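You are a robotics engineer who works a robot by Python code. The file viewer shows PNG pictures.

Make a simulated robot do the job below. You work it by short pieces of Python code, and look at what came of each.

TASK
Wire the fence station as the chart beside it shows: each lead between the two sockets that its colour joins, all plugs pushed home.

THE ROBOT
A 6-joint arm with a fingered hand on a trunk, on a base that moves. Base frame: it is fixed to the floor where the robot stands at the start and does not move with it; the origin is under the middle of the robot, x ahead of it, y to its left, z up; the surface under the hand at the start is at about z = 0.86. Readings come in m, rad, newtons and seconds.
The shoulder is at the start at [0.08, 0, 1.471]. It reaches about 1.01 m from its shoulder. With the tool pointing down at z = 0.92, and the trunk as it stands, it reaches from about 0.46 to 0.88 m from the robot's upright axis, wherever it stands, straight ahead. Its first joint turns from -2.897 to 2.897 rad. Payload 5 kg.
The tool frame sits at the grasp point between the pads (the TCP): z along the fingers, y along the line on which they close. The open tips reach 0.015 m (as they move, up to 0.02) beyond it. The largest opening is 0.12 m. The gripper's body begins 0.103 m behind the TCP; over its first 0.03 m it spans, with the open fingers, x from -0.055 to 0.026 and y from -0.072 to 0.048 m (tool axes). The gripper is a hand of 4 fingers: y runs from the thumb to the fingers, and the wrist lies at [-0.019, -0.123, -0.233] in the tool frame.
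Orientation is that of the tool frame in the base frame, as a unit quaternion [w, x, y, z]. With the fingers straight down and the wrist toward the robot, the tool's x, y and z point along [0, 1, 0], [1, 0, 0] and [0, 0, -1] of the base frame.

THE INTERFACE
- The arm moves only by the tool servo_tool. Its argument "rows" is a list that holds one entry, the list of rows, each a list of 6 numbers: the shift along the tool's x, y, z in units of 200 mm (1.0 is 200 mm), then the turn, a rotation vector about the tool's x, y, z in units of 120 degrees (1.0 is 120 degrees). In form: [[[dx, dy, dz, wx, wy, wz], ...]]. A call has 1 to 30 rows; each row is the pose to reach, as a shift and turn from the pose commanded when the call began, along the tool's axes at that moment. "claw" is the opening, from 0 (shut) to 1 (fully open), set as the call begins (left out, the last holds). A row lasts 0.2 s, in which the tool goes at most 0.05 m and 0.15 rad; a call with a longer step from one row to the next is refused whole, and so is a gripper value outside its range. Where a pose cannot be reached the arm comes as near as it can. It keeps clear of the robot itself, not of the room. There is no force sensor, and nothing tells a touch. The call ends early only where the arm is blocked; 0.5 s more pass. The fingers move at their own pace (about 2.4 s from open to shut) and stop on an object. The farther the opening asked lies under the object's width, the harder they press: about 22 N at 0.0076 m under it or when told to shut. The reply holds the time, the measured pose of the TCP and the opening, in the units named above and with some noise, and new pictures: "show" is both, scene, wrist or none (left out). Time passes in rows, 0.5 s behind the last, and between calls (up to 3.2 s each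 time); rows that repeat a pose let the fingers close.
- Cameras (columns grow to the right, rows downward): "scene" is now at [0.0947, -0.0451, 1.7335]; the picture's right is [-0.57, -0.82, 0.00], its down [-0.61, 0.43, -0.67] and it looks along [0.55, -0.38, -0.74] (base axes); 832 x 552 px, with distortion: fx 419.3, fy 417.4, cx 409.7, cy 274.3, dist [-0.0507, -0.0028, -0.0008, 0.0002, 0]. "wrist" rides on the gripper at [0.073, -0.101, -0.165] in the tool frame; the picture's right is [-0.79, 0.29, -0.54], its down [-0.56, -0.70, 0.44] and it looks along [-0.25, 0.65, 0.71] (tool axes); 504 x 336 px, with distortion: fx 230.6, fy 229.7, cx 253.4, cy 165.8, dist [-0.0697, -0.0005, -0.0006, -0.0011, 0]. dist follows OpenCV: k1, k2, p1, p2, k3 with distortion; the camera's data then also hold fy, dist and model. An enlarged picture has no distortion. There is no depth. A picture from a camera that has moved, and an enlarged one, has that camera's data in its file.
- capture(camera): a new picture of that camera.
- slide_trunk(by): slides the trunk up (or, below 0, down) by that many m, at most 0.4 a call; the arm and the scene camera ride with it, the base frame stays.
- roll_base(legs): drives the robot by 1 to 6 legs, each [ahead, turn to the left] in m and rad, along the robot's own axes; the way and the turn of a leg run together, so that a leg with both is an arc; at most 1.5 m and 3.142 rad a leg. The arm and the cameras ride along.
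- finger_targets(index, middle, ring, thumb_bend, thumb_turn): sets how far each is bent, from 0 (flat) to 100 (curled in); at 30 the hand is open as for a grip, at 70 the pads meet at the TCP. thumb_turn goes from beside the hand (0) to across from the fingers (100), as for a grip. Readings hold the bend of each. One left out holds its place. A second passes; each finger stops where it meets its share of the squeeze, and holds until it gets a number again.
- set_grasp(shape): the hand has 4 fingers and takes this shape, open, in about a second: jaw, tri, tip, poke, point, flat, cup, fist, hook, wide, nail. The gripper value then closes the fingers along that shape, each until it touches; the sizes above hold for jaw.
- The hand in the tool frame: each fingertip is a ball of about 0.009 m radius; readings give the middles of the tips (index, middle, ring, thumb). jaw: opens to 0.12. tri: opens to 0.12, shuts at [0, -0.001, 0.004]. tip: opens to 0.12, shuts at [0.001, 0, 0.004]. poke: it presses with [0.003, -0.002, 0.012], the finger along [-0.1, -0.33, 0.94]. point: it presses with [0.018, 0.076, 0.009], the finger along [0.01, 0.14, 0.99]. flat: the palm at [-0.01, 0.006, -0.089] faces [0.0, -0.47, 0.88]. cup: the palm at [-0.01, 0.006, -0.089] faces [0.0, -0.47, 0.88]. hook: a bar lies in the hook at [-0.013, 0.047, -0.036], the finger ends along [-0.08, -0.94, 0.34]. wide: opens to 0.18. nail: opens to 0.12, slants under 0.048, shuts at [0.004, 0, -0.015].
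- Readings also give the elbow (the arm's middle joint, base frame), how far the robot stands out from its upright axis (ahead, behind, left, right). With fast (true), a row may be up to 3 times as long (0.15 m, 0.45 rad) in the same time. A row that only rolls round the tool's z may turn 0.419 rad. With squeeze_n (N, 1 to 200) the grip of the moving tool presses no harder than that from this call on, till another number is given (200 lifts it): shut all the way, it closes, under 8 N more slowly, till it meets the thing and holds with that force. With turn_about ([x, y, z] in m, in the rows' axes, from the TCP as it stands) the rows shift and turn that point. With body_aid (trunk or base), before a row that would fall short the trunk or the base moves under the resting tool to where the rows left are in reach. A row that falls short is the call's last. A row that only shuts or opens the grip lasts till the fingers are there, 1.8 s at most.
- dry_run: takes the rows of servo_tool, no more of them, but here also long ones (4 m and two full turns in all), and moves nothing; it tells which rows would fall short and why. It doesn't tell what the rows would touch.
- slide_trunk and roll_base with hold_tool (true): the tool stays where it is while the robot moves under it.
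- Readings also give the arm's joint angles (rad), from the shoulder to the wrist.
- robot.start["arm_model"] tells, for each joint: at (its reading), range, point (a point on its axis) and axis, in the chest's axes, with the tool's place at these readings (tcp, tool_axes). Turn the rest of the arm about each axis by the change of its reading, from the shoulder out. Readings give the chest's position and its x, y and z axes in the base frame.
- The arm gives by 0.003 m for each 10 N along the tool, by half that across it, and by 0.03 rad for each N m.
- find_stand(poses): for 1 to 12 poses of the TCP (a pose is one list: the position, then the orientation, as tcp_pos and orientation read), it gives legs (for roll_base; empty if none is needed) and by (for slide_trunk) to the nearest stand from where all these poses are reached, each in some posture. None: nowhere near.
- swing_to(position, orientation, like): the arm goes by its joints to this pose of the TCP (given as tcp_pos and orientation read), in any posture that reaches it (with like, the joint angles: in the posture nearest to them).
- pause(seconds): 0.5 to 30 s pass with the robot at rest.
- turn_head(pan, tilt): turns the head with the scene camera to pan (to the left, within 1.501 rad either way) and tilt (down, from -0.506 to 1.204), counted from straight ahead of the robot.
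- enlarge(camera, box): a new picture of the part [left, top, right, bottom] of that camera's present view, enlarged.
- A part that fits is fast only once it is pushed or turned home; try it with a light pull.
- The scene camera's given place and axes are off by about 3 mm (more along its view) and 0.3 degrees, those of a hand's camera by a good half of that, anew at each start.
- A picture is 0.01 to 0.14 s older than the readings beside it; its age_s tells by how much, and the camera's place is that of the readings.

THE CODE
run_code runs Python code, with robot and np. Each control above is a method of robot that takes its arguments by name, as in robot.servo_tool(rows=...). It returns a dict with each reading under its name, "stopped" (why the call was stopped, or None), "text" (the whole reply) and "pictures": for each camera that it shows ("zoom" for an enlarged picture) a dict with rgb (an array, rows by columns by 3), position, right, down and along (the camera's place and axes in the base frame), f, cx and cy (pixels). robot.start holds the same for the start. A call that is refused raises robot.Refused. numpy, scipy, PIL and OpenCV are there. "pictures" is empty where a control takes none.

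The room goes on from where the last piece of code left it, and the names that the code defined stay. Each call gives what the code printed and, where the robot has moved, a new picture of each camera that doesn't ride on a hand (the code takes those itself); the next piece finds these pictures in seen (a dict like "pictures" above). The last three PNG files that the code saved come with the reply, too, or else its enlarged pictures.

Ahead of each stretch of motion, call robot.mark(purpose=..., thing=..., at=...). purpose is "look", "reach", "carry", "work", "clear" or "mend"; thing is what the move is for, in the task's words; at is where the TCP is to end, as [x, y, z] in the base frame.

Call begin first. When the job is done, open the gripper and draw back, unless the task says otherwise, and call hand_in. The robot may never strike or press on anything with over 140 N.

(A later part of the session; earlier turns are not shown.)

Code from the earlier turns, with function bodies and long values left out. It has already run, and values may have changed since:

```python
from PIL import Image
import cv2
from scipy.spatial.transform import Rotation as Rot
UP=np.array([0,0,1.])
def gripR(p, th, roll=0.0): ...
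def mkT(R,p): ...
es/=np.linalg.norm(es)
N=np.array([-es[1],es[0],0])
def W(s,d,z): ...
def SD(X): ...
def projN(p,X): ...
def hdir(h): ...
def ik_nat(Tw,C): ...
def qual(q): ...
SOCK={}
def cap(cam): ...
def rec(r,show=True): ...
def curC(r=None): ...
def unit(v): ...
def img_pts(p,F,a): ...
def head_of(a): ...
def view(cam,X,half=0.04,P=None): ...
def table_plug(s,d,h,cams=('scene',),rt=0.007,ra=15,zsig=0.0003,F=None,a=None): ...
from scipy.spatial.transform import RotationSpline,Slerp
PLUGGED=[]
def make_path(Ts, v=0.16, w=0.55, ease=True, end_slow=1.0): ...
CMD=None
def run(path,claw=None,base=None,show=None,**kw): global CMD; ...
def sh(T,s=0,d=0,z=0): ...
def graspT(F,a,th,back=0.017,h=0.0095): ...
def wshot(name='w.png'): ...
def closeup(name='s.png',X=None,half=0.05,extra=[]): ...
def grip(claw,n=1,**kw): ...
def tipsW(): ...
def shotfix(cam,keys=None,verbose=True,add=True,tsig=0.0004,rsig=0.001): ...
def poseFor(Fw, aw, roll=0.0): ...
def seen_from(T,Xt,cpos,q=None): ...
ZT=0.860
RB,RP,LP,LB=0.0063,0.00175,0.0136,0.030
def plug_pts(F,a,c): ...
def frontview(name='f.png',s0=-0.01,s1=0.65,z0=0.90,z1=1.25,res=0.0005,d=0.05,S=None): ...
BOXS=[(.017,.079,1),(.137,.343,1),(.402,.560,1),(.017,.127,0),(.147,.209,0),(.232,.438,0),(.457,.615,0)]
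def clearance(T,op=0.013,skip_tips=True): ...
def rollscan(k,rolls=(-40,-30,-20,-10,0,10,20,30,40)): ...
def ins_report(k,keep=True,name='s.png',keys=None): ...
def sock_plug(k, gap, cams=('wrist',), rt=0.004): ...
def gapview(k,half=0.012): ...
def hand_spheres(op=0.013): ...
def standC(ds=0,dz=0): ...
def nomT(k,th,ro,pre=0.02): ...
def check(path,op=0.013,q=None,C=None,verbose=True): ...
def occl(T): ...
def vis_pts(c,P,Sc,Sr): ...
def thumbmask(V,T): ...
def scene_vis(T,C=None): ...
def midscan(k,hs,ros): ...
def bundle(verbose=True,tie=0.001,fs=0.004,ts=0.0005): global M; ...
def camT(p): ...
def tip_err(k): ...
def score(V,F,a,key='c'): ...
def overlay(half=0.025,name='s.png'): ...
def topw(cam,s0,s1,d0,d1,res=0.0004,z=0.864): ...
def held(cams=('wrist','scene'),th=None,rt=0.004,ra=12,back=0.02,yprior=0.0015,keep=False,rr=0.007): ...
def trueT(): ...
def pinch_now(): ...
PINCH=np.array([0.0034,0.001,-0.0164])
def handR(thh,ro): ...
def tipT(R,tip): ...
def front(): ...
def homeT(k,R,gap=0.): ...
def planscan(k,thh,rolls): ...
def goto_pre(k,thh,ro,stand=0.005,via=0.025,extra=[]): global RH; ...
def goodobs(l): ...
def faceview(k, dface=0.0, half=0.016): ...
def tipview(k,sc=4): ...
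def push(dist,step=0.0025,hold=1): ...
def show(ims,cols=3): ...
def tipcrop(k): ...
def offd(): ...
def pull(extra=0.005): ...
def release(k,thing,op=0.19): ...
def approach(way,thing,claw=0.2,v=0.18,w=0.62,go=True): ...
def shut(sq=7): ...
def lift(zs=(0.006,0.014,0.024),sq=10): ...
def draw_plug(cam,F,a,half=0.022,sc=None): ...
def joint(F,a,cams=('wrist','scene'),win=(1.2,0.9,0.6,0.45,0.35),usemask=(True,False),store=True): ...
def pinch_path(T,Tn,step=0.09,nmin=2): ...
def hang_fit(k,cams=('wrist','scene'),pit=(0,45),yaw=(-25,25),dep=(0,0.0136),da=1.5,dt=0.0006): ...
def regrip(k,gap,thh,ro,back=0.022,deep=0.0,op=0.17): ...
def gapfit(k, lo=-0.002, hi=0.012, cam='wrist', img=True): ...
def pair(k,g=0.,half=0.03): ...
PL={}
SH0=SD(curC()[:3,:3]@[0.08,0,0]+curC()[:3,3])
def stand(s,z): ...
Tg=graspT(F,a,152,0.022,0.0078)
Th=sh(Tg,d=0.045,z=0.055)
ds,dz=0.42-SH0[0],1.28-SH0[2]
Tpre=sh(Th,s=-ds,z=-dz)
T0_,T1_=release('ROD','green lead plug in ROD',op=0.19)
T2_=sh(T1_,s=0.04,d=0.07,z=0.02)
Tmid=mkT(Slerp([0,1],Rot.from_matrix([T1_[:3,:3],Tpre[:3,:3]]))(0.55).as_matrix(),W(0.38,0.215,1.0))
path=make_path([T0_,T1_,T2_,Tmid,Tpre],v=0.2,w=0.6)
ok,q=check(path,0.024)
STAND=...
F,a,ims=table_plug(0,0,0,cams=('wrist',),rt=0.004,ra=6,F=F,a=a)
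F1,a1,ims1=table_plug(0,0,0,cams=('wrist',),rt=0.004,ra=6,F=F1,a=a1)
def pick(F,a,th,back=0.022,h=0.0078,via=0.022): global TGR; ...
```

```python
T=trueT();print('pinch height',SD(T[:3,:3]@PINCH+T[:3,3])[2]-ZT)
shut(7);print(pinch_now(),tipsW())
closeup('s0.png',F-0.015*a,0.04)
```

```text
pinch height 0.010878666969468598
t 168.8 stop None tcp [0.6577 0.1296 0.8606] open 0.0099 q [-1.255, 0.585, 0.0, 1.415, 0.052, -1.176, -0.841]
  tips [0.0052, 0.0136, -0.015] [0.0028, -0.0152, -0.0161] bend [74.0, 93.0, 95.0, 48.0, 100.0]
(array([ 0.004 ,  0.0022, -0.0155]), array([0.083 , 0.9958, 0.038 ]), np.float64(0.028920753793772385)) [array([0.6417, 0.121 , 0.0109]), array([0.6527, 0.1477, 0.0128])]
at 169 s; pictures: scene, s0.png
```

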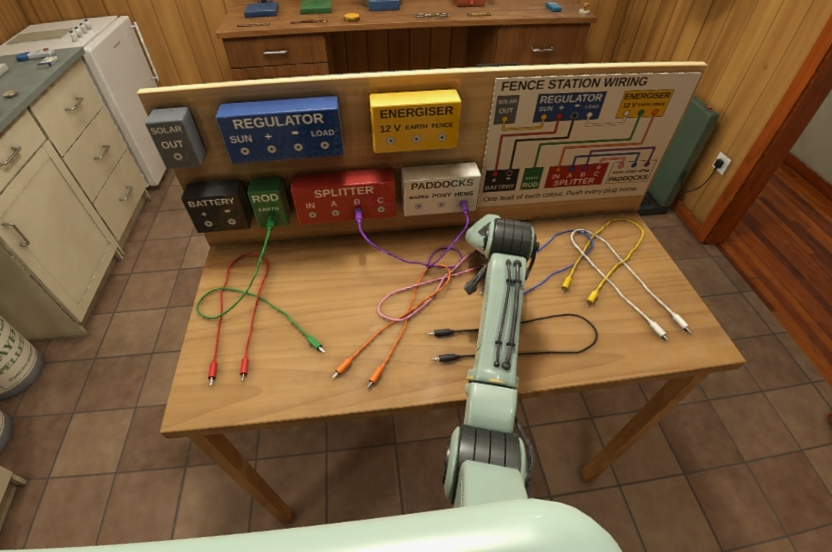

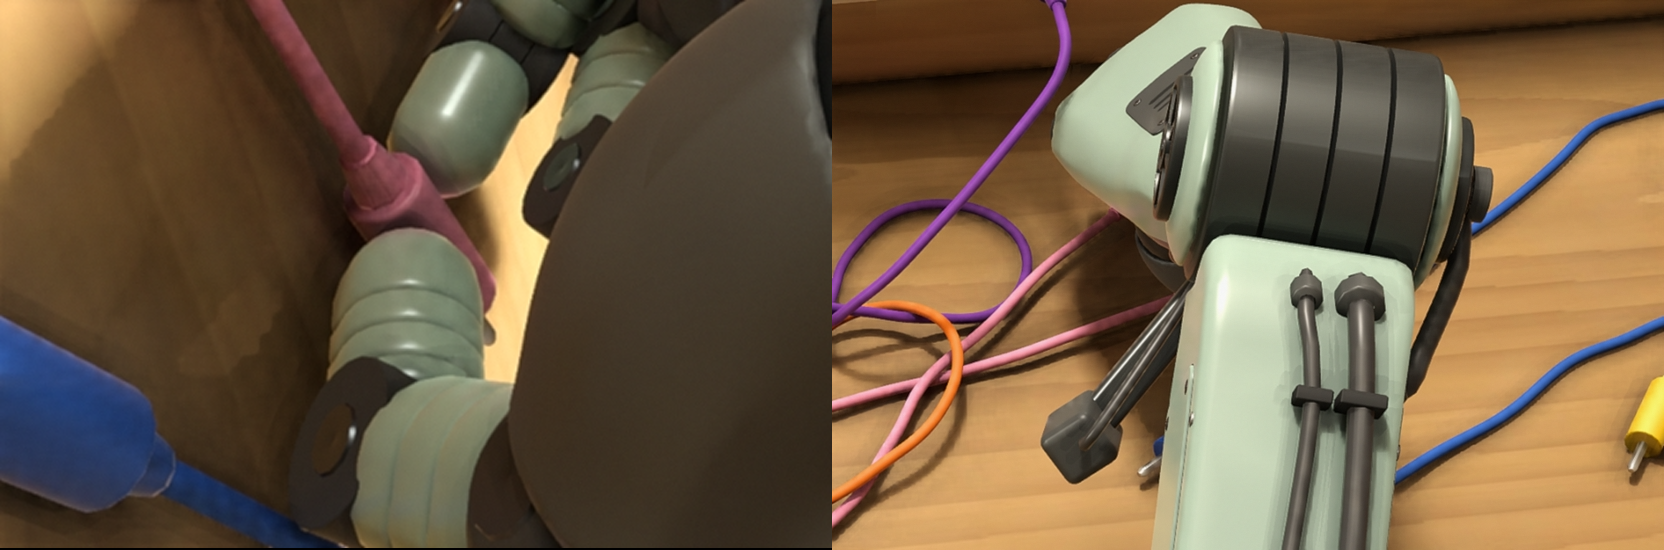

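```python
k='C'
robot.mark(purpose='carry',thing='pink lead plug to C',at=nomT(k,150,22)[:3,3].tolist())
r=lift((0.006,0.014,0.024))
shotfix('scene',add=False,verbose=False)
F,a,ims=held(('wrist',),th=150,back=0.023)
im1,V1,A1=draw_plug('wrist',F,a);im2,V2,A2=draw_plug('scene',F,a);show([im1,im2],2)
SCAM=cap('scene')['position'];midscan(k,(-70,-55,-40),(-20,-10,0,10));planscan(k,151,(15,20,25,30))
```

```text
t 170.0 stop None tcp [0.6595 0.1308 0.8776] open 0.008 q [-1.255, 0.6, 0.0, 1.45, 0.049, -1.234, -0.841]
  off cmd (s,d,z mm) [-1.  -2.3 -1.9] rot mrad [-1.5  1.5 -0.4] tips [0.0044, 0.0121, -0.0147] [0.003, -0.0159, -0.0168] bend [74.0, 99.0, 100.0, 48.0, 100.0]
 held tip [-24.    1.3   4.4] a [-0.865  0.006  0.501] theta 149.9 front 20.4 off axis [ 1.8 -0.   3. ] a.y 0.001 tips 28.1 ['15:-0.03 7:0.17 6:0.12 3:0.01 4:0.03 0:0.00']
-70 ro-20: 0.006 n2 ang35 ik0.27 | ro-10: 0.007 n3 ang32 ik0.36 | ro0: 0.000 n2 ang32 ik0.49 | ro10: -0.013 n0 ang33 ik0.64 |
-55 ro-20: -0.002 n1 ang24 ik0.31 | ro-10: -0.017 n0 ang21 ik0.40 | ro0: -0.037 n0 ang21 ik0.52 | ro10: -0.059 n0 ang24 ik0.67 |
-40 ro-20: -0.029 n0 ang13 ik0.33 | ro-10: -0.030 n0 ang12 ik0.41 | ro0: -0.025 n0 ang14 ik0.51 | ro10: -0.022 n2 ang19 ik0.64 |
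151 15 cam [0.542 0.219 1.046] {'board': (0.0415, 7), 'box': (-0.0045, 7), 'plug': (0.0068, 2)} ik 0.49 0.46
151 20 cam [0.548 0.219 1.034] {'board': (0.0415, 7), 'box': (-0.0045, 7), 'plug': (0.01, 2)} ik 0.50 0.48
151 25 cam [0.553 0.219 1.021] {'board': (0.0415, 7), 'box': (-0.0045, 7), 'plug': (0.0132, 2)} ik 0.49 0.49
151 30 cam [0.557 0.219 1.008] {'board': (0.0415, 7), 'box': (-0.0045, 7), 'plug': (0.0165, 2)} ik 0.42 0.51
at 170 s; pictures: scene, v021.png
```

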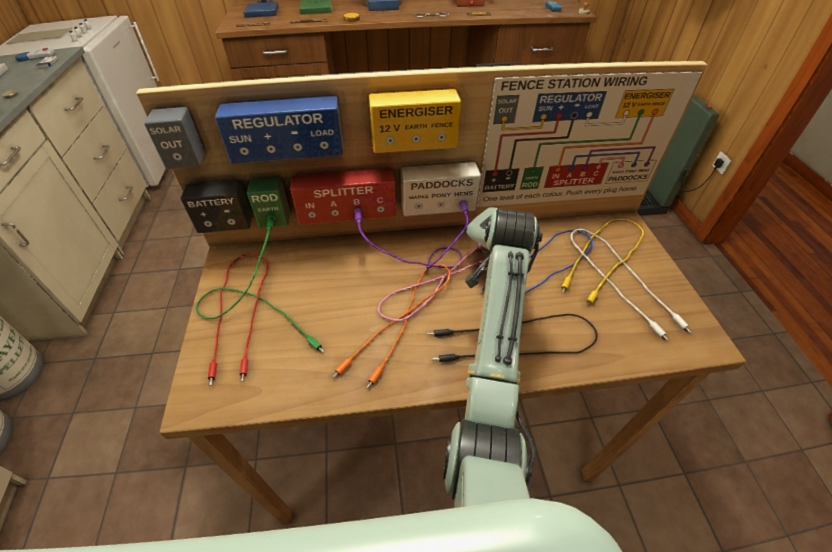

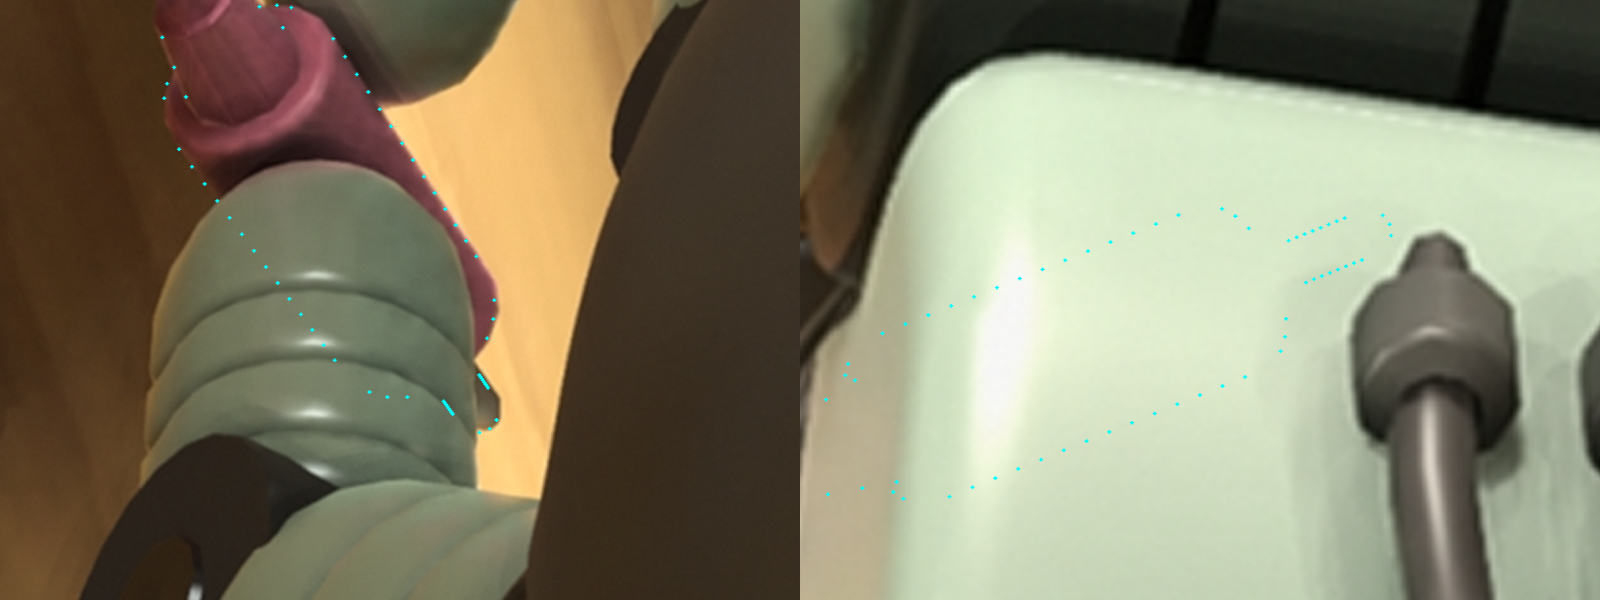

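```python
def pre_check(k,back=0.021,keep=False,rt=0.003,ra=10):
    shotfix('wrist',add=False,tsig=0.001)
    F,a,ims=held(('wrist',),rt=rt,ra=ra,back=back,keep=keep);e=tip_err(k)
    im1,V1,A1=draw_plug('wrist',F,a,0.026);raw=cv2.warpAffine(V1['p']['rgb'],A1,(800,600),flags=cv2.INTER_CUBIC)
    t=np.linspace(0,6.28,24)[:,None];u,v,_=projN(V1['p'],SOCK[k]+0.0075*(np.cos(t)*es+np.sin(t)*UP))
    f=lambda im:(255*(im/255.)**0.7).astype(np.uint8).copy();im1=f(im1)
    for x,y in zip(u,v): cv2.circle(im1,(int(A1[0,0]*x+A1[0,2]),int(A1[1,1]*y+A1[1,2])),1,(255,0,0),-1)
    show([im1,f(raw)],2);return e
E1=poseFor(W(0.635,0.165,0.945),hdir(-58),3);E2=poseFor(W(0.49,0.135,0.985),hdir(-22),15)
ok=goto_pre(k,149,21,stand=0.007,via=0.025,extra=[E1,E2])
e=pre_check(k)
```

```text
rows 19 ik err 0.0000 margin 0.45 elbow 1.00 step 0.12 forearm 0.081 q [-1.31  0.88  1.    1.09 -1.51 -1.76] {'table': (0.0272, 2, 0), 'board': (0.0578, 7, 18), 'box': (0.0118, 7, 18), 'plug': (0.0147, 2, 18)}
t 174.3 stop None tcp [0.4039 0.0788 0.9635] open 0.007 q [-1.312, 0.881, 0.0, 0.995, 1.089, -1.517, -1.763]
  off cmd (s,d,z mm) [-1.  -1.   1.7] rot mrad [-2.1  2.4 -2.7] tips [0.0044, 0.0121, -0.0147] [0.0039, -0.0149, -0.0163] bend [74.0, 100.0, 100.0, 48.0, 100.0]
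 fix wrist ['SUN', 'R+', 'R-', 'B+', 'IN', 'MARES'] [-1.34  0.43 -1.09 -0.24  0.99 -0.96] rms 0.06
 held tip [-23.7   1.6   3. ] a [-0.879  0.039  0.474] theta 151.7 front 19.7 off axis [ 1.4 -1.3  2.7] a.y 0.050 tips 27.1 ['15:0.01 9:-0.00 3:0.13 3:-0.01 3:0.01 0:0.00']
 tip - socket (s,d,z) mm [2.   4.74 0.95] axis: right -0.9 up 3.1 deg
at 174 s; pictures: scene, v022.png
```

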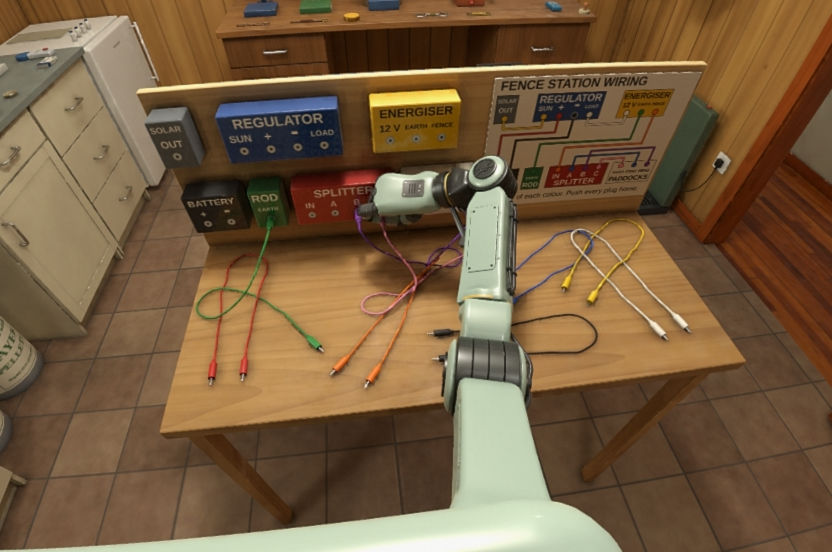

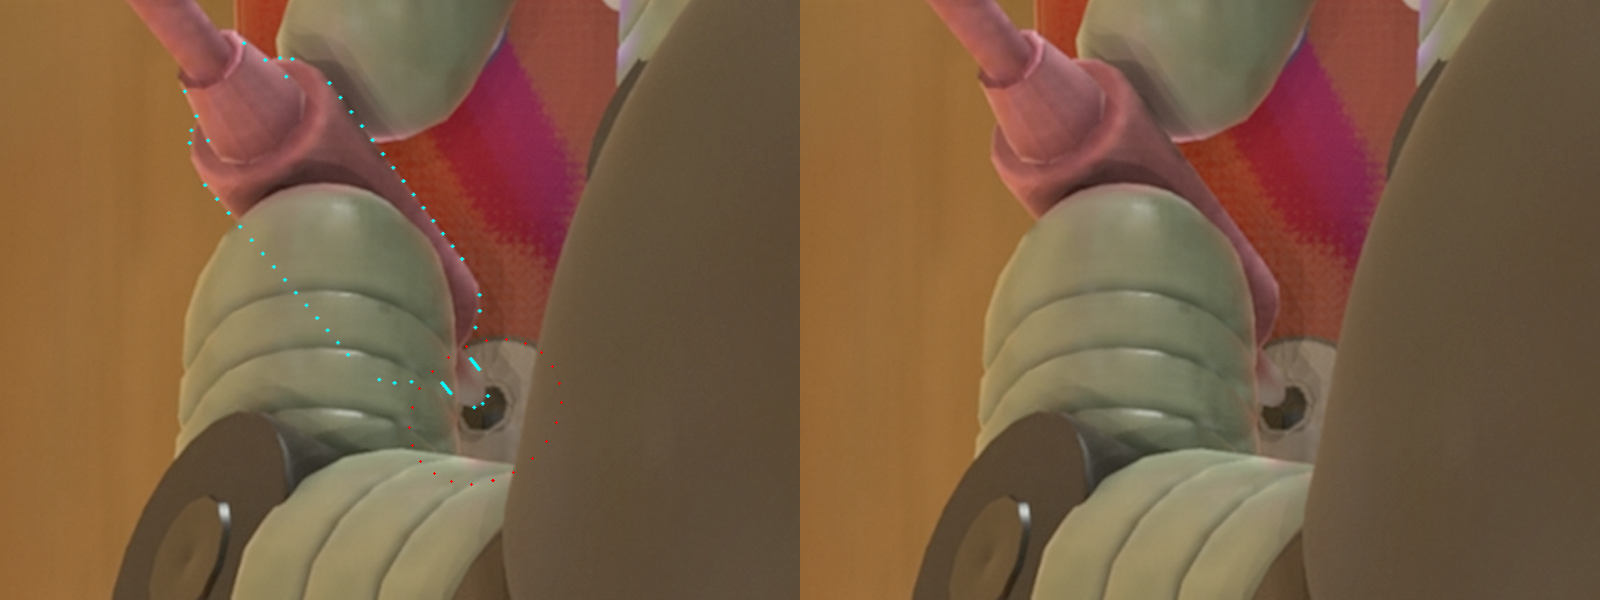

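```python
def tilt_about_pinch(T,deg):
    # lean the hand about its pinch line; + = pin-side angle theta grows
    Rl=Rot.from_rotvec([0,np.radians(deg),0]).as_matrix();c=PINCH+[0,0,0.0015];R=T[:3,:3]@Rl
    return mkT(R,T[:3,:3]@c+T[:3,3]-R@c)
def start_in(e,depth=0.006,lean=0.,lean_from=0.0025):
    Tb=CMD;path=[sh(Tb,s=-e[0],z=-e[2],d=-max(e[1]-0.002,0))]
    ds_=np.arange(0.0,depth+1e-6,depth/np.ceil(depth/0.0016))
    for x in ds_:
        T=sh(Tb,s=-e[0],z=-e[2],d=-e[1]-x)
        if lean: T=tilt_about_pinch(T,lean*np.clip((x-lean_from+0.001)/(depth-lean_from),0,1))
        path.append(T)
    return path
path=start_in([0.0013,0.0039,0.0006],0.0062,lean=-7)
for T in path:
    a_=T[:3,:3].T@N;print(round(np.degrees(np.arctan2(a_[2],a_[0])),1),clearance(T,0.008)['box'],end='; ')
robot.mark(purpose='work',thing='pink lead plug into C',at=path[-1][:3,3].tolist())
r=run(path,base=CMD)
shotfix('wrist',add=False,tsig=0.001);print(pinch_now());show(pair(k,0.0075),2)
```

```text
149.0 (0.0099, 7); 149.0 (0.0079, 7); 148.9 (0.0064, 7); 146.0 (0.0072, 7); 143.0 (0.0081, 7); 142.0 (0.0074, 7); t 175.8 stop None tcp [0.4054 0.0678 0.9638] open 0.0074 q [-1.318, 0.824, 0.0, 1.075, 1.098, -1.428, -1.81]
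  off cmd (s,d,z mm) [ 1.2 -0.7  1.3] rot mrad [ 5.8  6.4 -1.7] tips [0.0064, 0.0114, -0.0149] [0.0042, -0.0139, -0.016] bend [75.0, 99.0, 100.0, 48.0, 100.0]
 fix wrist ['OUT', 'SUN', 'R+', 'R-', 'B+', 'IN', 'MARES'] [-0.54  1.06 -0.29 -0.06 -0.84  0.69] rms 0.04
(array([ 0.0053,  0.0018, -0.0155]), array([0.0865, 0.9953, 0.0433]), np.float64(0.025419284018240954))
at 176 s; pictures: scene, v023.png
```

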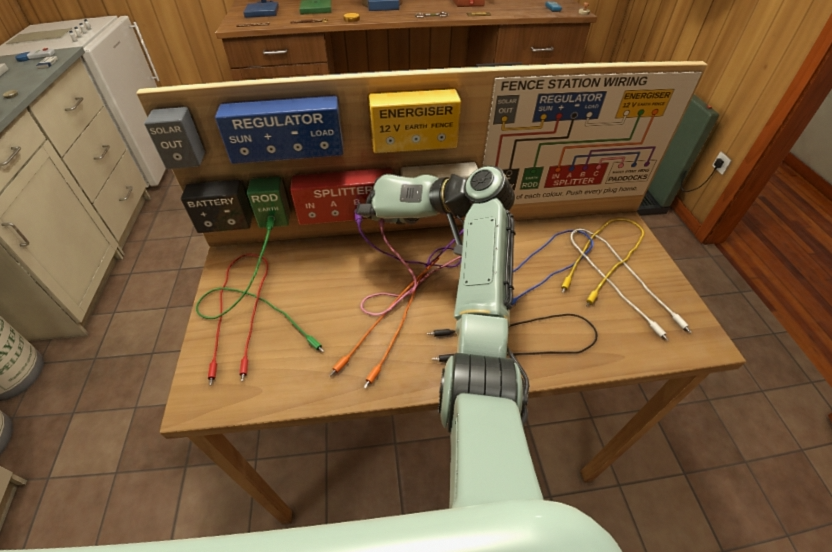

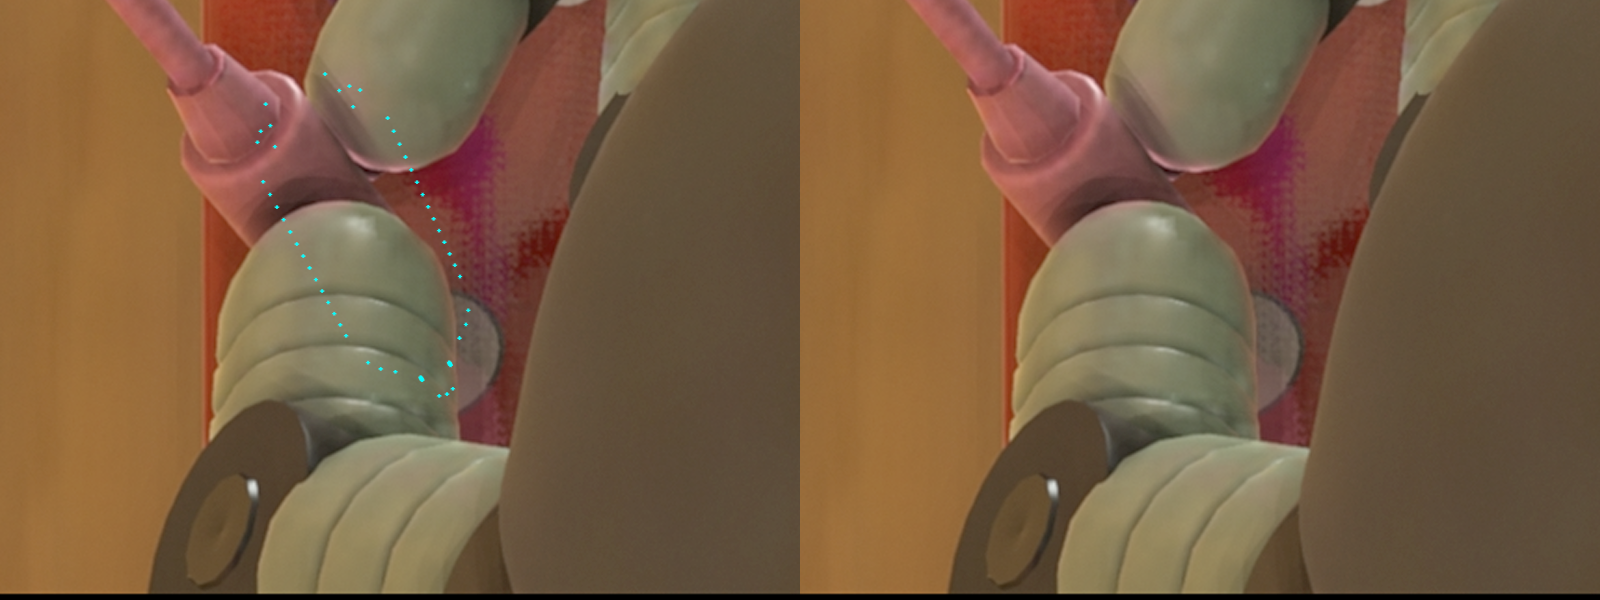

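```python
Fh,ah,t=hang_fit(k,cams=('wrist',),pit=(0,22),yaw=(-10,10),dep=(0.0,0.006),da=1.0,dt=0.0005)
im1,V1,A1=draw_plug('wrist',Fh,ah,0.03);im2,V2,A2=draw_plug('scene',Fh,ah,0.035);show([im1,im2],2)
```

```text
[(21.1531, 9.0, -1.0, 0.001), (21.0156, 8.0, 1.0, 0.0), (20.6619, 9.0, -1.0, 0.0015), (20.2835, 10.0, -3.0, 0.0025), (20.2225, 8.0, 1.0, 0.0005)]
at 176 s; pictures: v024.png
```

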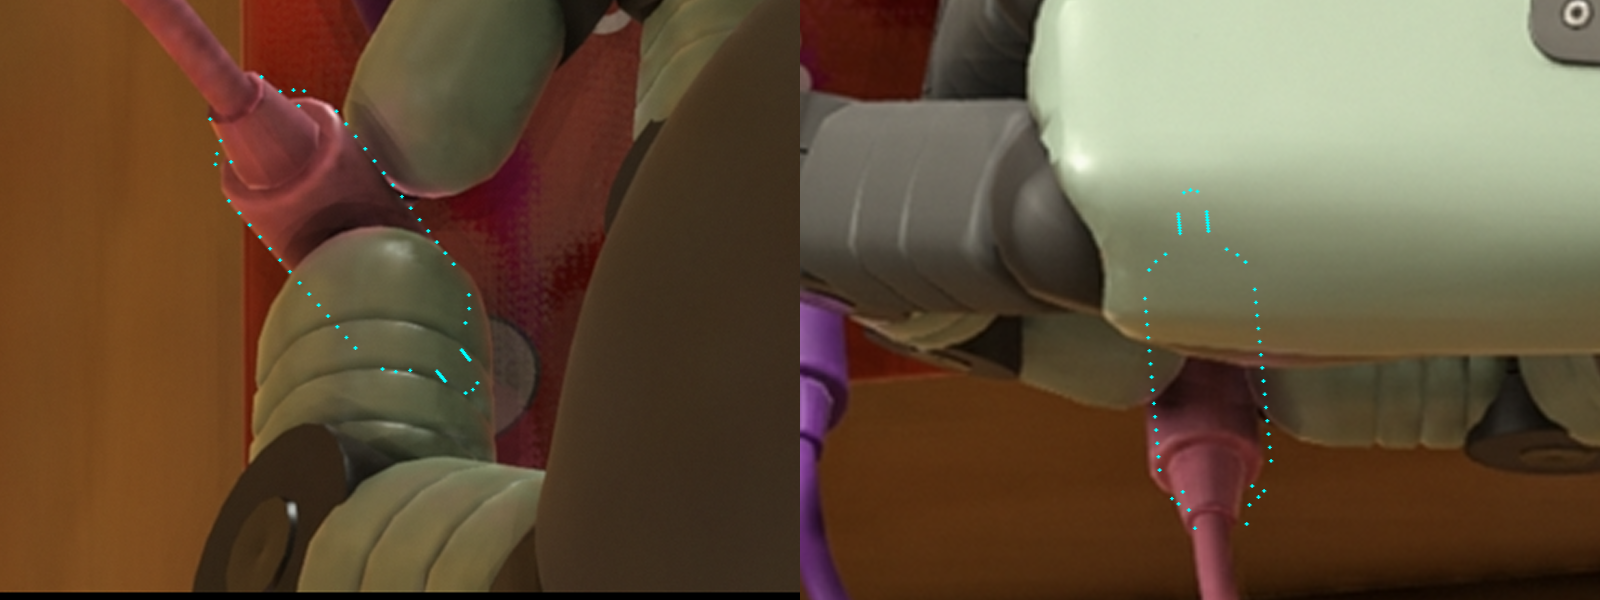

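```python
shotfix('scene',add=False)
Fh,ah,t=hang_fit(k,pit=(4,18),yaw=(-8,3),dep=(0.0,0.006),da=1.0,dt=0.0004)
ims=[]
for c in('wrist','scene'):
    X=Fh-0.03*ah;V=view(c,X,0.016);u,v,nx,ny,L=img_pts(V['p'],Fh,ah);cu,cv_,_=projN(V['p'],X);sc=700/(34*V['mm']);A=np.array([[sc,0,350-sc*cu],[0,sc,350-sc*cv_]])
    im=cv2.warpAffine(V['p']['rgb'],A,(700,700),flags=cv2.INTER_CUBIC);im=(255*(im/255.)**0.7).astype(np.uint8)
    for x,y_ in zip(u,v): cv2.circle(im,(int((A[0,0]*x+A[0,2])*16),int((A[1,1]*y_+A[1,2])*16)),24,(0,255,255),-1,cv2.LINE_AA,4)
    ims.append(im)
show(ims,2)
```

```text
fix scene ['OUT', 'SUN', 'R+', 'R-', 'LOAD', 'B+', 'B-', 'IN', 'A', '12V', 'EARTH', 'FENCE'] [-0.04  0.2   0.06  0.01  0.08 -0.31] rms 0.06
[(25.9823, 10.0, -2.0, 0.0004), (25.8651, 10.0, -2.0, 0.002), (25.7716, 10.0, -2.0, 0.0), (25.5909, 10.0, -2.0, 0.0024), (24.8445, 10.0, -3.0, 0.0024)]
at 176 s; pictures: v025.png
```

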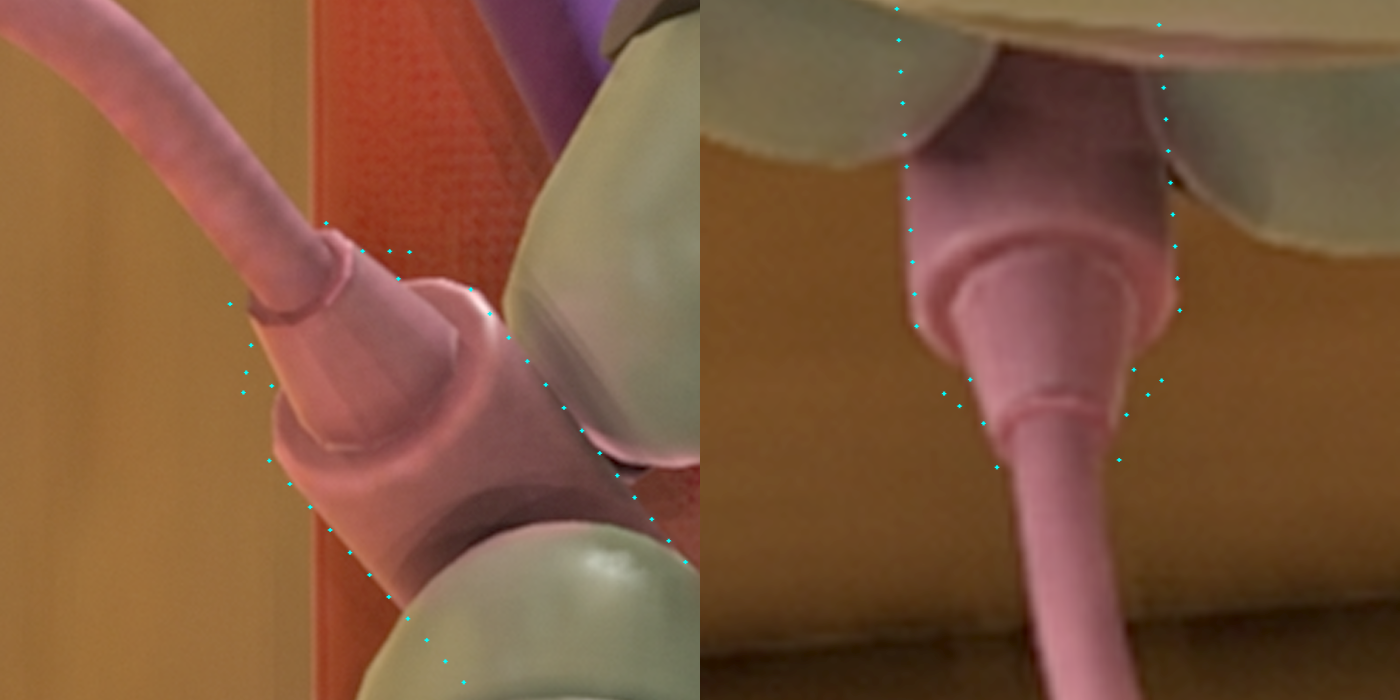

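```python
ah=np.cos(np.radians(10.5))*hdir(-1.5)+np.sin(np.radians(10.5))*UP;Fh=SOCK[k]-(LP-0.003)*ah
def regrip2(Fh,ah,thh,ro,back=0.0215,deep=0.0,op=0.18):
    shotfix('wrist',add=False,tsig=0.001,verbose=False)
    R=gripR(N,thh,ro);w=unit(R[:,2]-ah*(R[:,2]@ah));Tn=mkT(R,Fh-back*ah+deep*w-R@PINCH)
    T=trueT();path=pinch_path(T,Tn);ok,q=check(path,0.021)
    r=run([T,T]+path,base=T,claw=op)
    shotfix('wrist',add=False,tsig=0.001,verbose=False)
    T=trueT();print(' pinch',np.round((SD(T[:3,:3]@PINCH+T[:3,3])-SD(SOCK[k]))*1e3,1),'goal',np.round((SD(Tn[:3,:3]@PINCH+Tn[:3,3])-SD(SOCK[k]))*1e3,1))
    return Tn
Tn=regrip2(Fh,ah,134,21)
im1,V1,A1=draw_plug('wrist',Fh,ah,0.03);im2,V2,A2=draw_plug('scene',Fh,ah,0.035);show([im1,im2],2)
```

```text
rows 2 ik err 0.0000 margin 0.63 elbow 1.12 step 0.05 forearm 0.090 q [-1.32  0.73  1.17  1.14 -1.32 -1.91] {'table': (0.0819, 11, 1), 'board': (0.0554, 7, 0), 'box': (0.0094, 7, 0), 'plug': (0.0015, 2, 1)}
t 177.8 stop None tcp [0.4012 0.0693 0.9563] open 0.0221 q [-1.318, 0.721, 0.0, 1.187, 1.148, -1.326, -1.902]
  off cmd (s,d,z mm) [-2.6  1.9  0.6] rot mrad [-8.6 -2.5  2.3] tips [0.0041, 0.0201, -0.0155] [0.0034, -0.0215, -0.016] bend [72.0, 93.0, 95.0, 48.0, 100.0]
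 pinch [-1.6 31.4 -6.1] goal [-0.8 31.6 -5.8]
at 178 s; pictures: scene, v026.png
```

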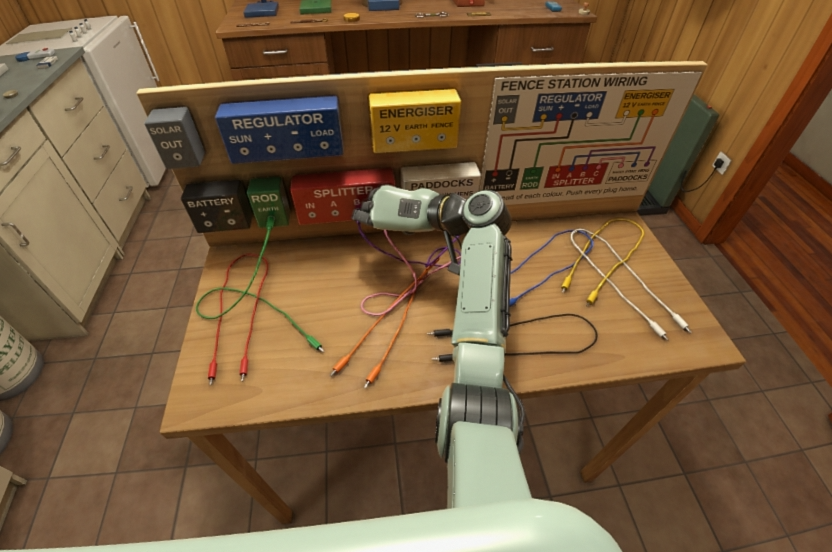

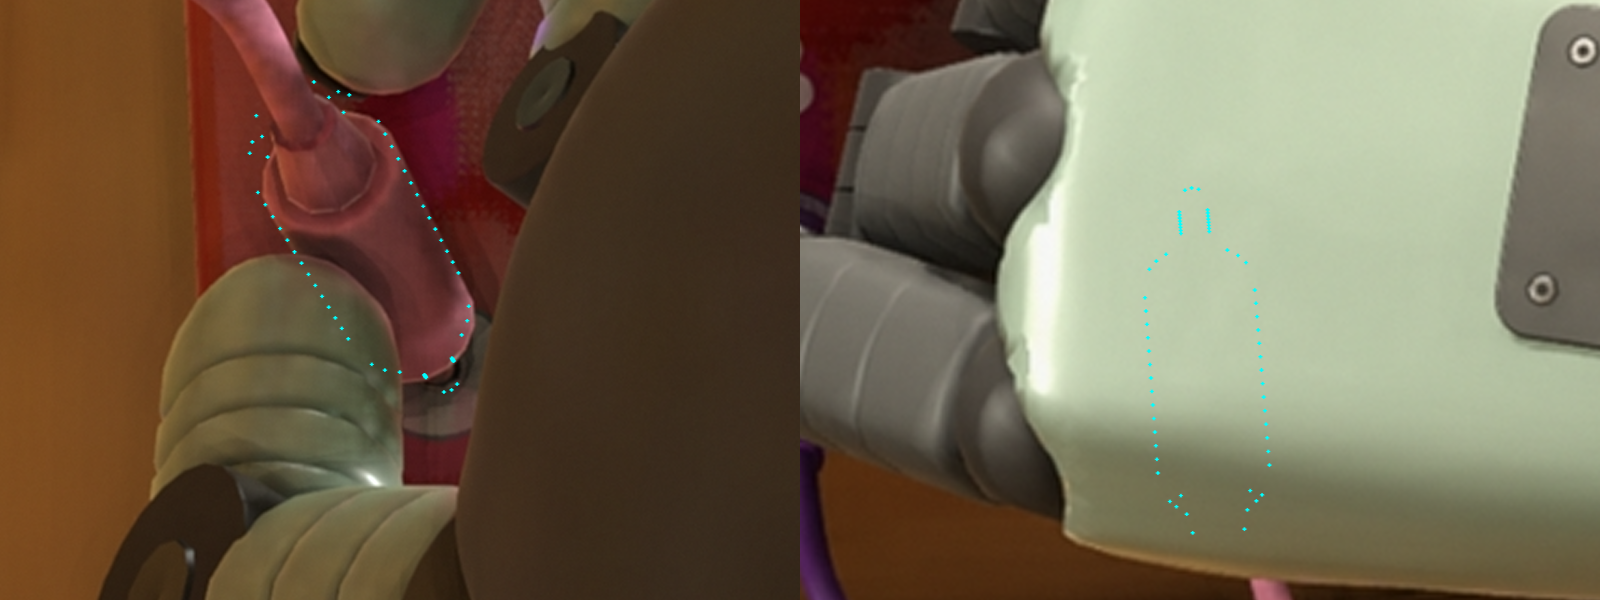

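```python
def level_in(k,adv=0.0055,sq=14):
    r=grip(0.0,n=3,squeeze_n=sq);print(pinch_now())
    shotfix('wrist',add=False,tsig=0.001,verbose=False)
    T=trueT();e=SD(T[:3,:3]@PINCH+T[:3,3])-SD(SOCK[k]);Tb=CMD
    path=[sh(Tb,d=-adv*x,s=-e[0]*f,z=-(e[2]+0.0005)*f) for x,f in((0.1,0.45),(0.35,0.85),(0.68,1),(1,1))]
    r=run(path,base=CMD)
    shotfix('wrist',add=False,tsig=0.001,verbose=False)
    T=trueT();print(' pinch',np.round((SD(T[:3,:3]@PINCH+T[:3,3])-SD(SOCK[k]))*1e3,1),pinch_now()[2])
level_in(k)
show(pair(k,0.006),2)
```

```text
t 179.7 stop None tcp [0.4012 0.0687 0.9565] open 0.0059 q [-1.318, 0.721, 0.0, 1.187, 1.148, -1.328, -1.902]
  tips [0.0053, 0.0102, -0.0157] [0.0038, -0.0153, -0.0172] bend [75.0, 100.0, 100.0, 48.0, 100.0]
(array([ 0.0046,  0.0005, -0.0164]), array([0.0586, 0.9966, 0.0586]), np.float64(0.02558808316384797))
t 180.9 stop None tcp [0.4024 0.0662 0.9609] open 0.006 q [-1.318, 0.738, 0.0, 1.168, 1.148, -1.33, -1.902]
  off cmd (s,d,z mm) [-3.   4.3 -0.9] rot mrad [-8.9  4.2 -0.8] tips [0.0053, 0.0102, -0.0157] [0.0038, -0.0153, -0.0172] bend [75.0, 100.0, 100.0, 48.0, 100.0]
 pinch [-0.4 27.1 -1.7] 0.02558808316384797
at 181 s; pictures: scene, v027.png
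```

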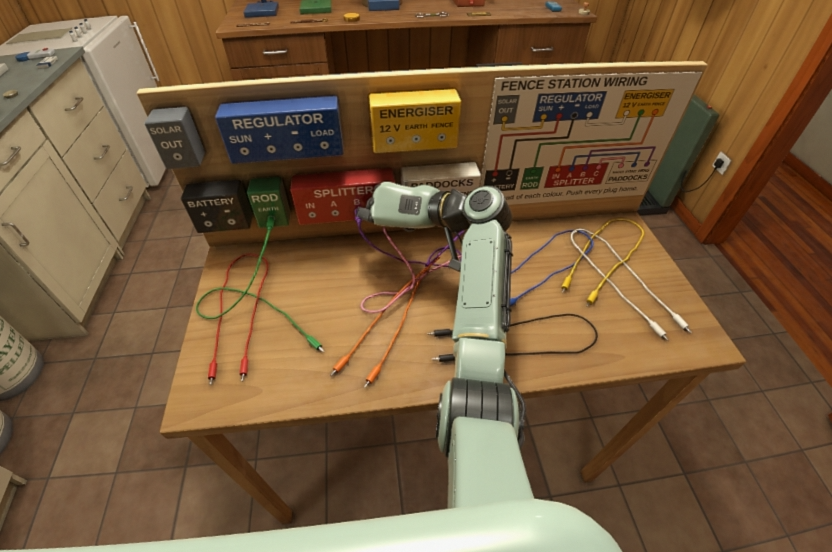

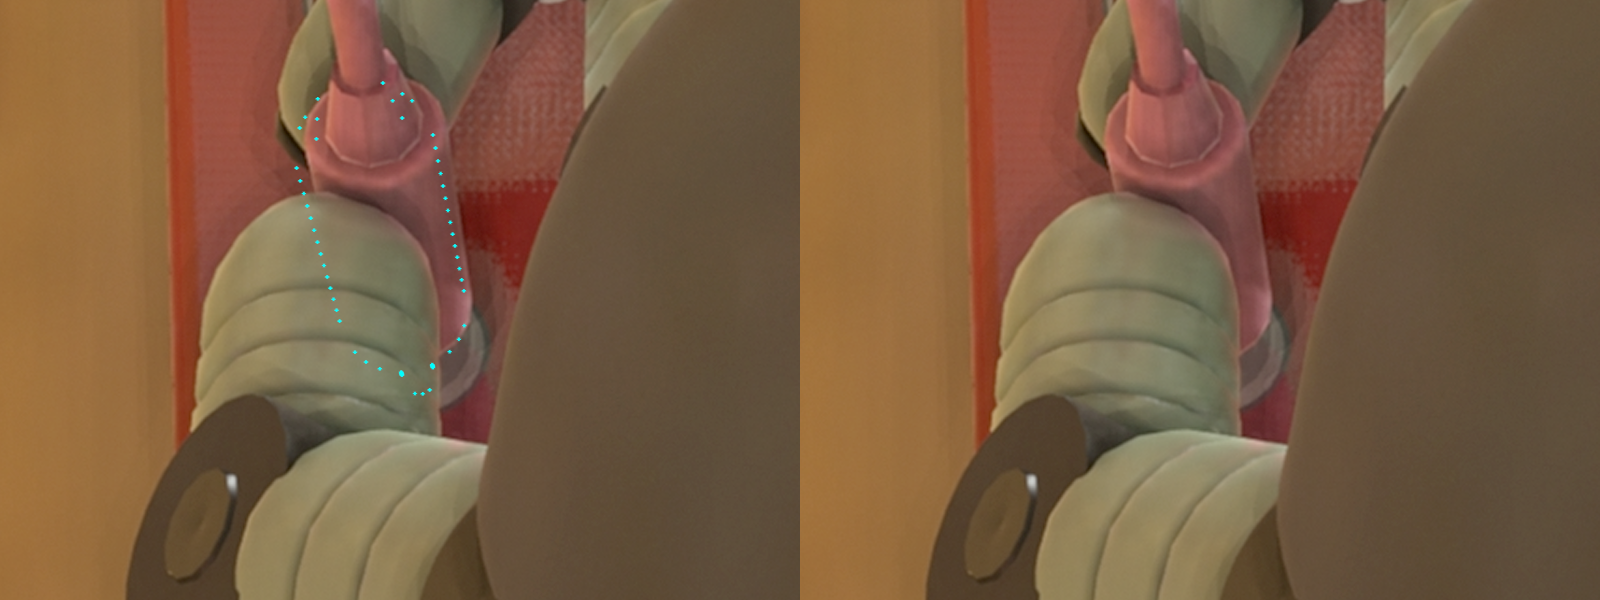

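```python
def pinch_rel(k):
    shotfix('wrist',add=False,tsig=0.001,verbose=False);T=trueT();return SD(T[:3,:3]@PINCH+T[:3,3])-SD(SOCK[k])
p0=pinch_rel(k);D0=SD(CMD[:3,3])[1]
Tb=CMD;n=6
r=run([Tb]+[sh(Tb,d=-0.015*i/n) for i in list(range(1,n+1))+[n]],base=CMD,claw=0.0,squeeze_n=200)
p1=pinch_rel(k);print('pinch moved',(p1-p0)*1e3,pinch_now()[2]);show(pair(k,0.0),2)
```

```text
t 182.6 stop None tcp [0.4029 0.0548 0.961 ] open 0.007 q [-1.323, 0.768, 0.0, 1.103, 1.157, -1.309, -1.939]
  off cmd (s,d,z mm) [-2.5  7.9 -0.8] rot mrad [-11.1  -6.3  -1.4] tips [0.0073, 0.0095, -0.0158] [0.0038, -0.014, -0.018] bend [75.0, 100.0, 100.0, 48.0, 100.0]
pinch moved [-0.0191 -9.4777 -0.4938] 0.02386084659017781
at 183 s; pictures: scene, v028.png
```

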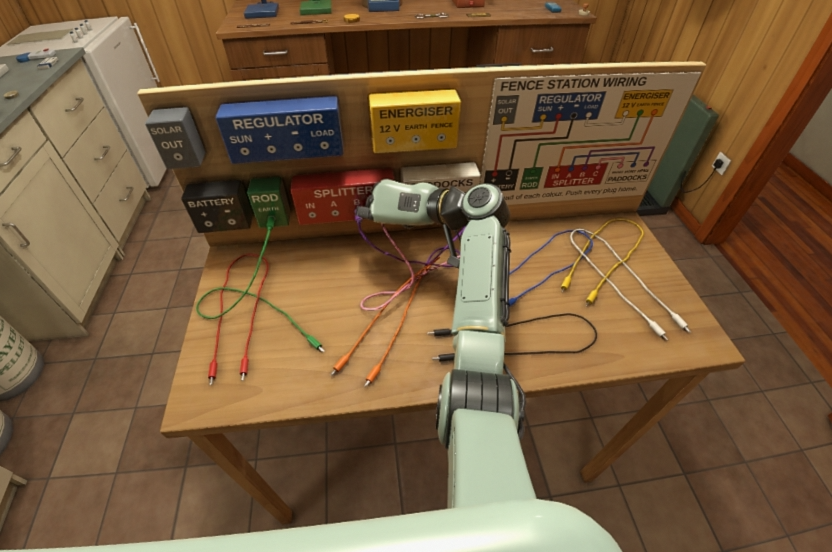

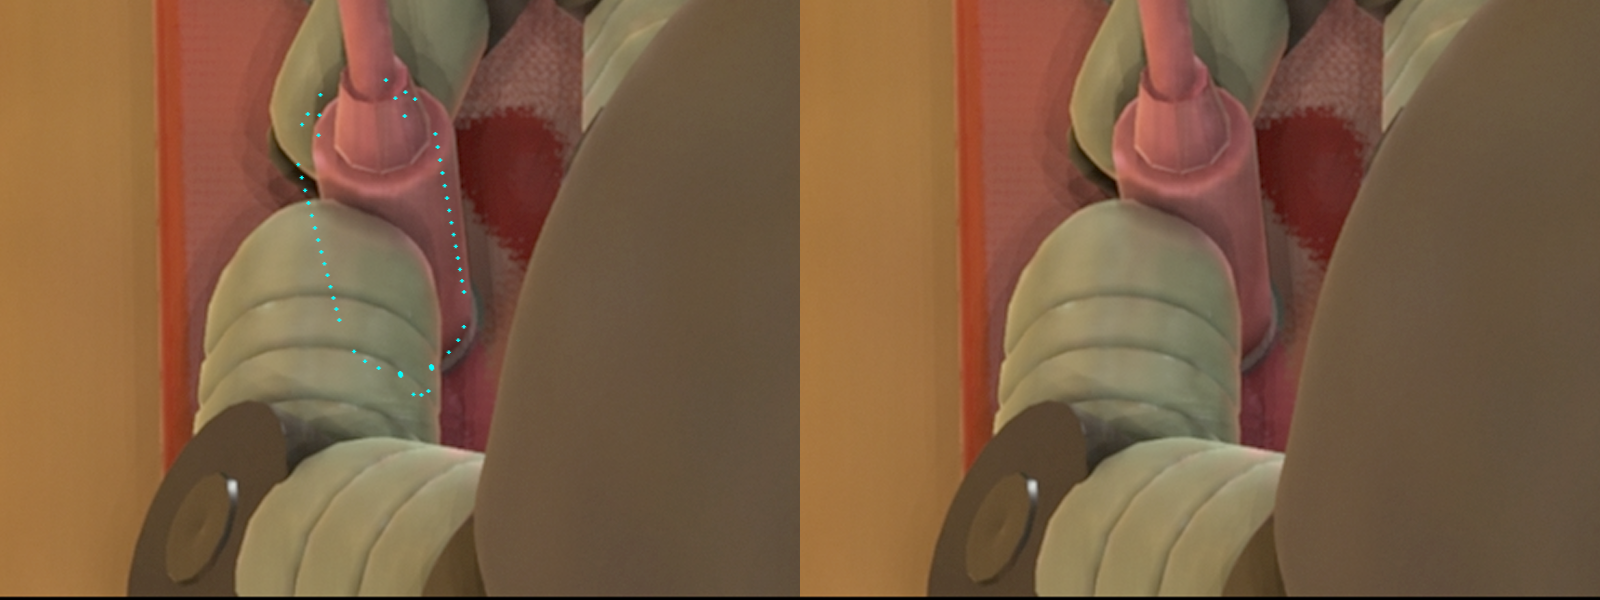

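```python
Tb=CMD
r=run([sh(Tb,d=x,z=-0.0008*min(1,x/0.008)) for x in(0.004,0.008,0.0115,0.0138)],base=CMD)
p2=pinch_rel(k);print('pinch',p2*1e3,pinch_now()[2]);show(pair(k,0.0),2)
```

```text
t 183.9 stop None tcp [0.4033 0.0594 0.9594] open 0.0035 q [-1.318, 0.752, 0.0, 1.14, 1.152, -1.319, -1.915]
  off cmd (s,d,z mm) [-2.  -1.3 -1.6] rot mrad [-7.7  1.9  2.5] tips [0.0057, 0.0103, -0.0141] [0.0028, -0.0142, -0.017] bend [75.0, 100.0, 100.0, 48.0, 100.0]
pinch [ 0.8406 20.7467 -2.7979] 0.024840893703729744
at 184 s; pictures: scene, v029.png
```

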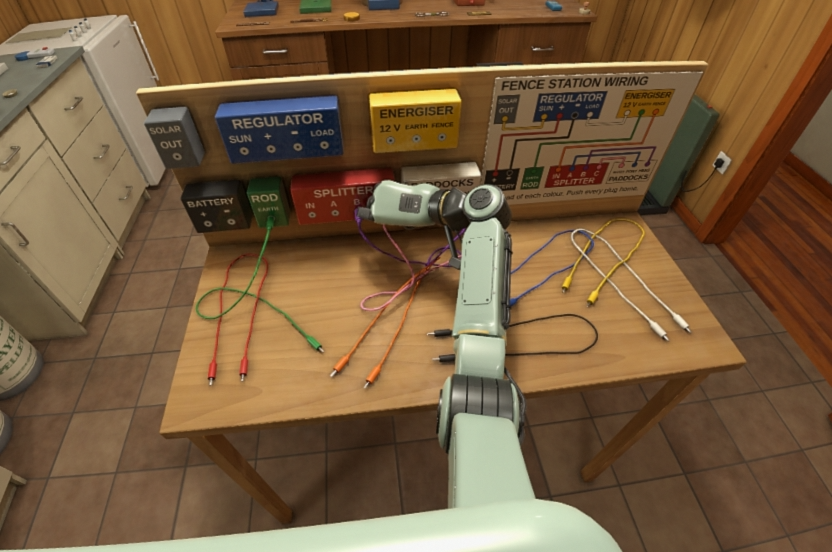

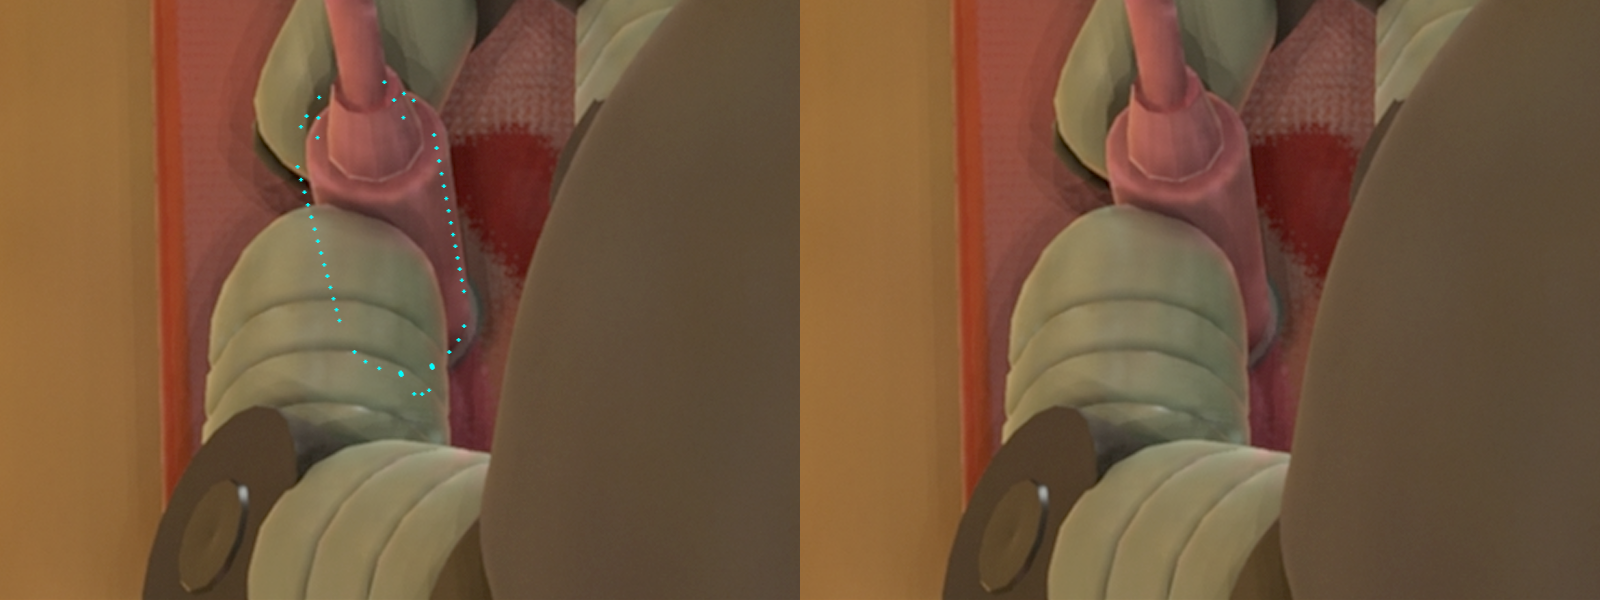

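```python
PLUGGED.append('C')
F,a=PL['P1'];h0=head_of(a)
for dh in(-12,0,12):
  for back in (0.015,):
    for th in(179.9,172,165):
        a2=hdir(h0+dh);c=F-back*a;T=graspT(c+0.02*a2,a2,th,0.02,0.0078);cl=clearance(T,0.022);print(dh,back,th,cl,'ik %.2f'%qual(ik_nat(T,curC())))
Image.fromarray(topw('scene',0.30,0.9,0.03,0.45,0.0005)).save('top.png');wshot()
```

```text
-12 0.015 179.9 {'table': (0.003, 2), 'board': (0.0161, 9), 'box': (-0.0022, 4), 'plug': (0.0224, 14)} ik 0.38
-12 0.015 172 {'table': (0.0029, 2), 'board': (0.0199, 9), 'box': (-0.0013, 14), 'plug': (0.0097, 14)} ik 0.58
-12 0.015 165 {'table': (0.0027, 2), 'board': (0.0231, 3), 'box': (-0.0041, 10), 'plug': (-0.0015, 14)} ik 0.71
0 0.015 179.9 {'table': (0.003, 2), 'board': (0.0109, 9), 'box': (0.0011, 14), 'plug': (0.0202, 14)} ik -1.00
0 0.015 172 {'table': (0.0029, 2), 'board': (0.0166, 9), 'box': (-0.0034, 10), 'plug': (0.0089, 14)} ik 0.40
0 0.015 165 {'table': (0.0027, 2), 'board': (0.022, 9), 'box': (-0.005, 10), 'plug': (-0.0011, 14)} ik 0.60
12 0.015 179.9 {'table': (0.003, 2), 'board': (0.0081, 9), 'box': (-0.0026, 14), 'plug': (0.0174, 14)} ik -1.00
12 0.015 172 {'table': (0.0029, 2), 'board': (0.0153, 9), 'box': (-0.0054, 10), 'plug': (0.008, 14)} ik -0.01
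12 0.015 165 {'table': (0.0027, 2), 'board': (0.0221, 9), 'box': (-0.0017, 10), 'plug': (-0.0002, 14)} ik 0.42
at 184 s; pictures: top.png, w.png
```

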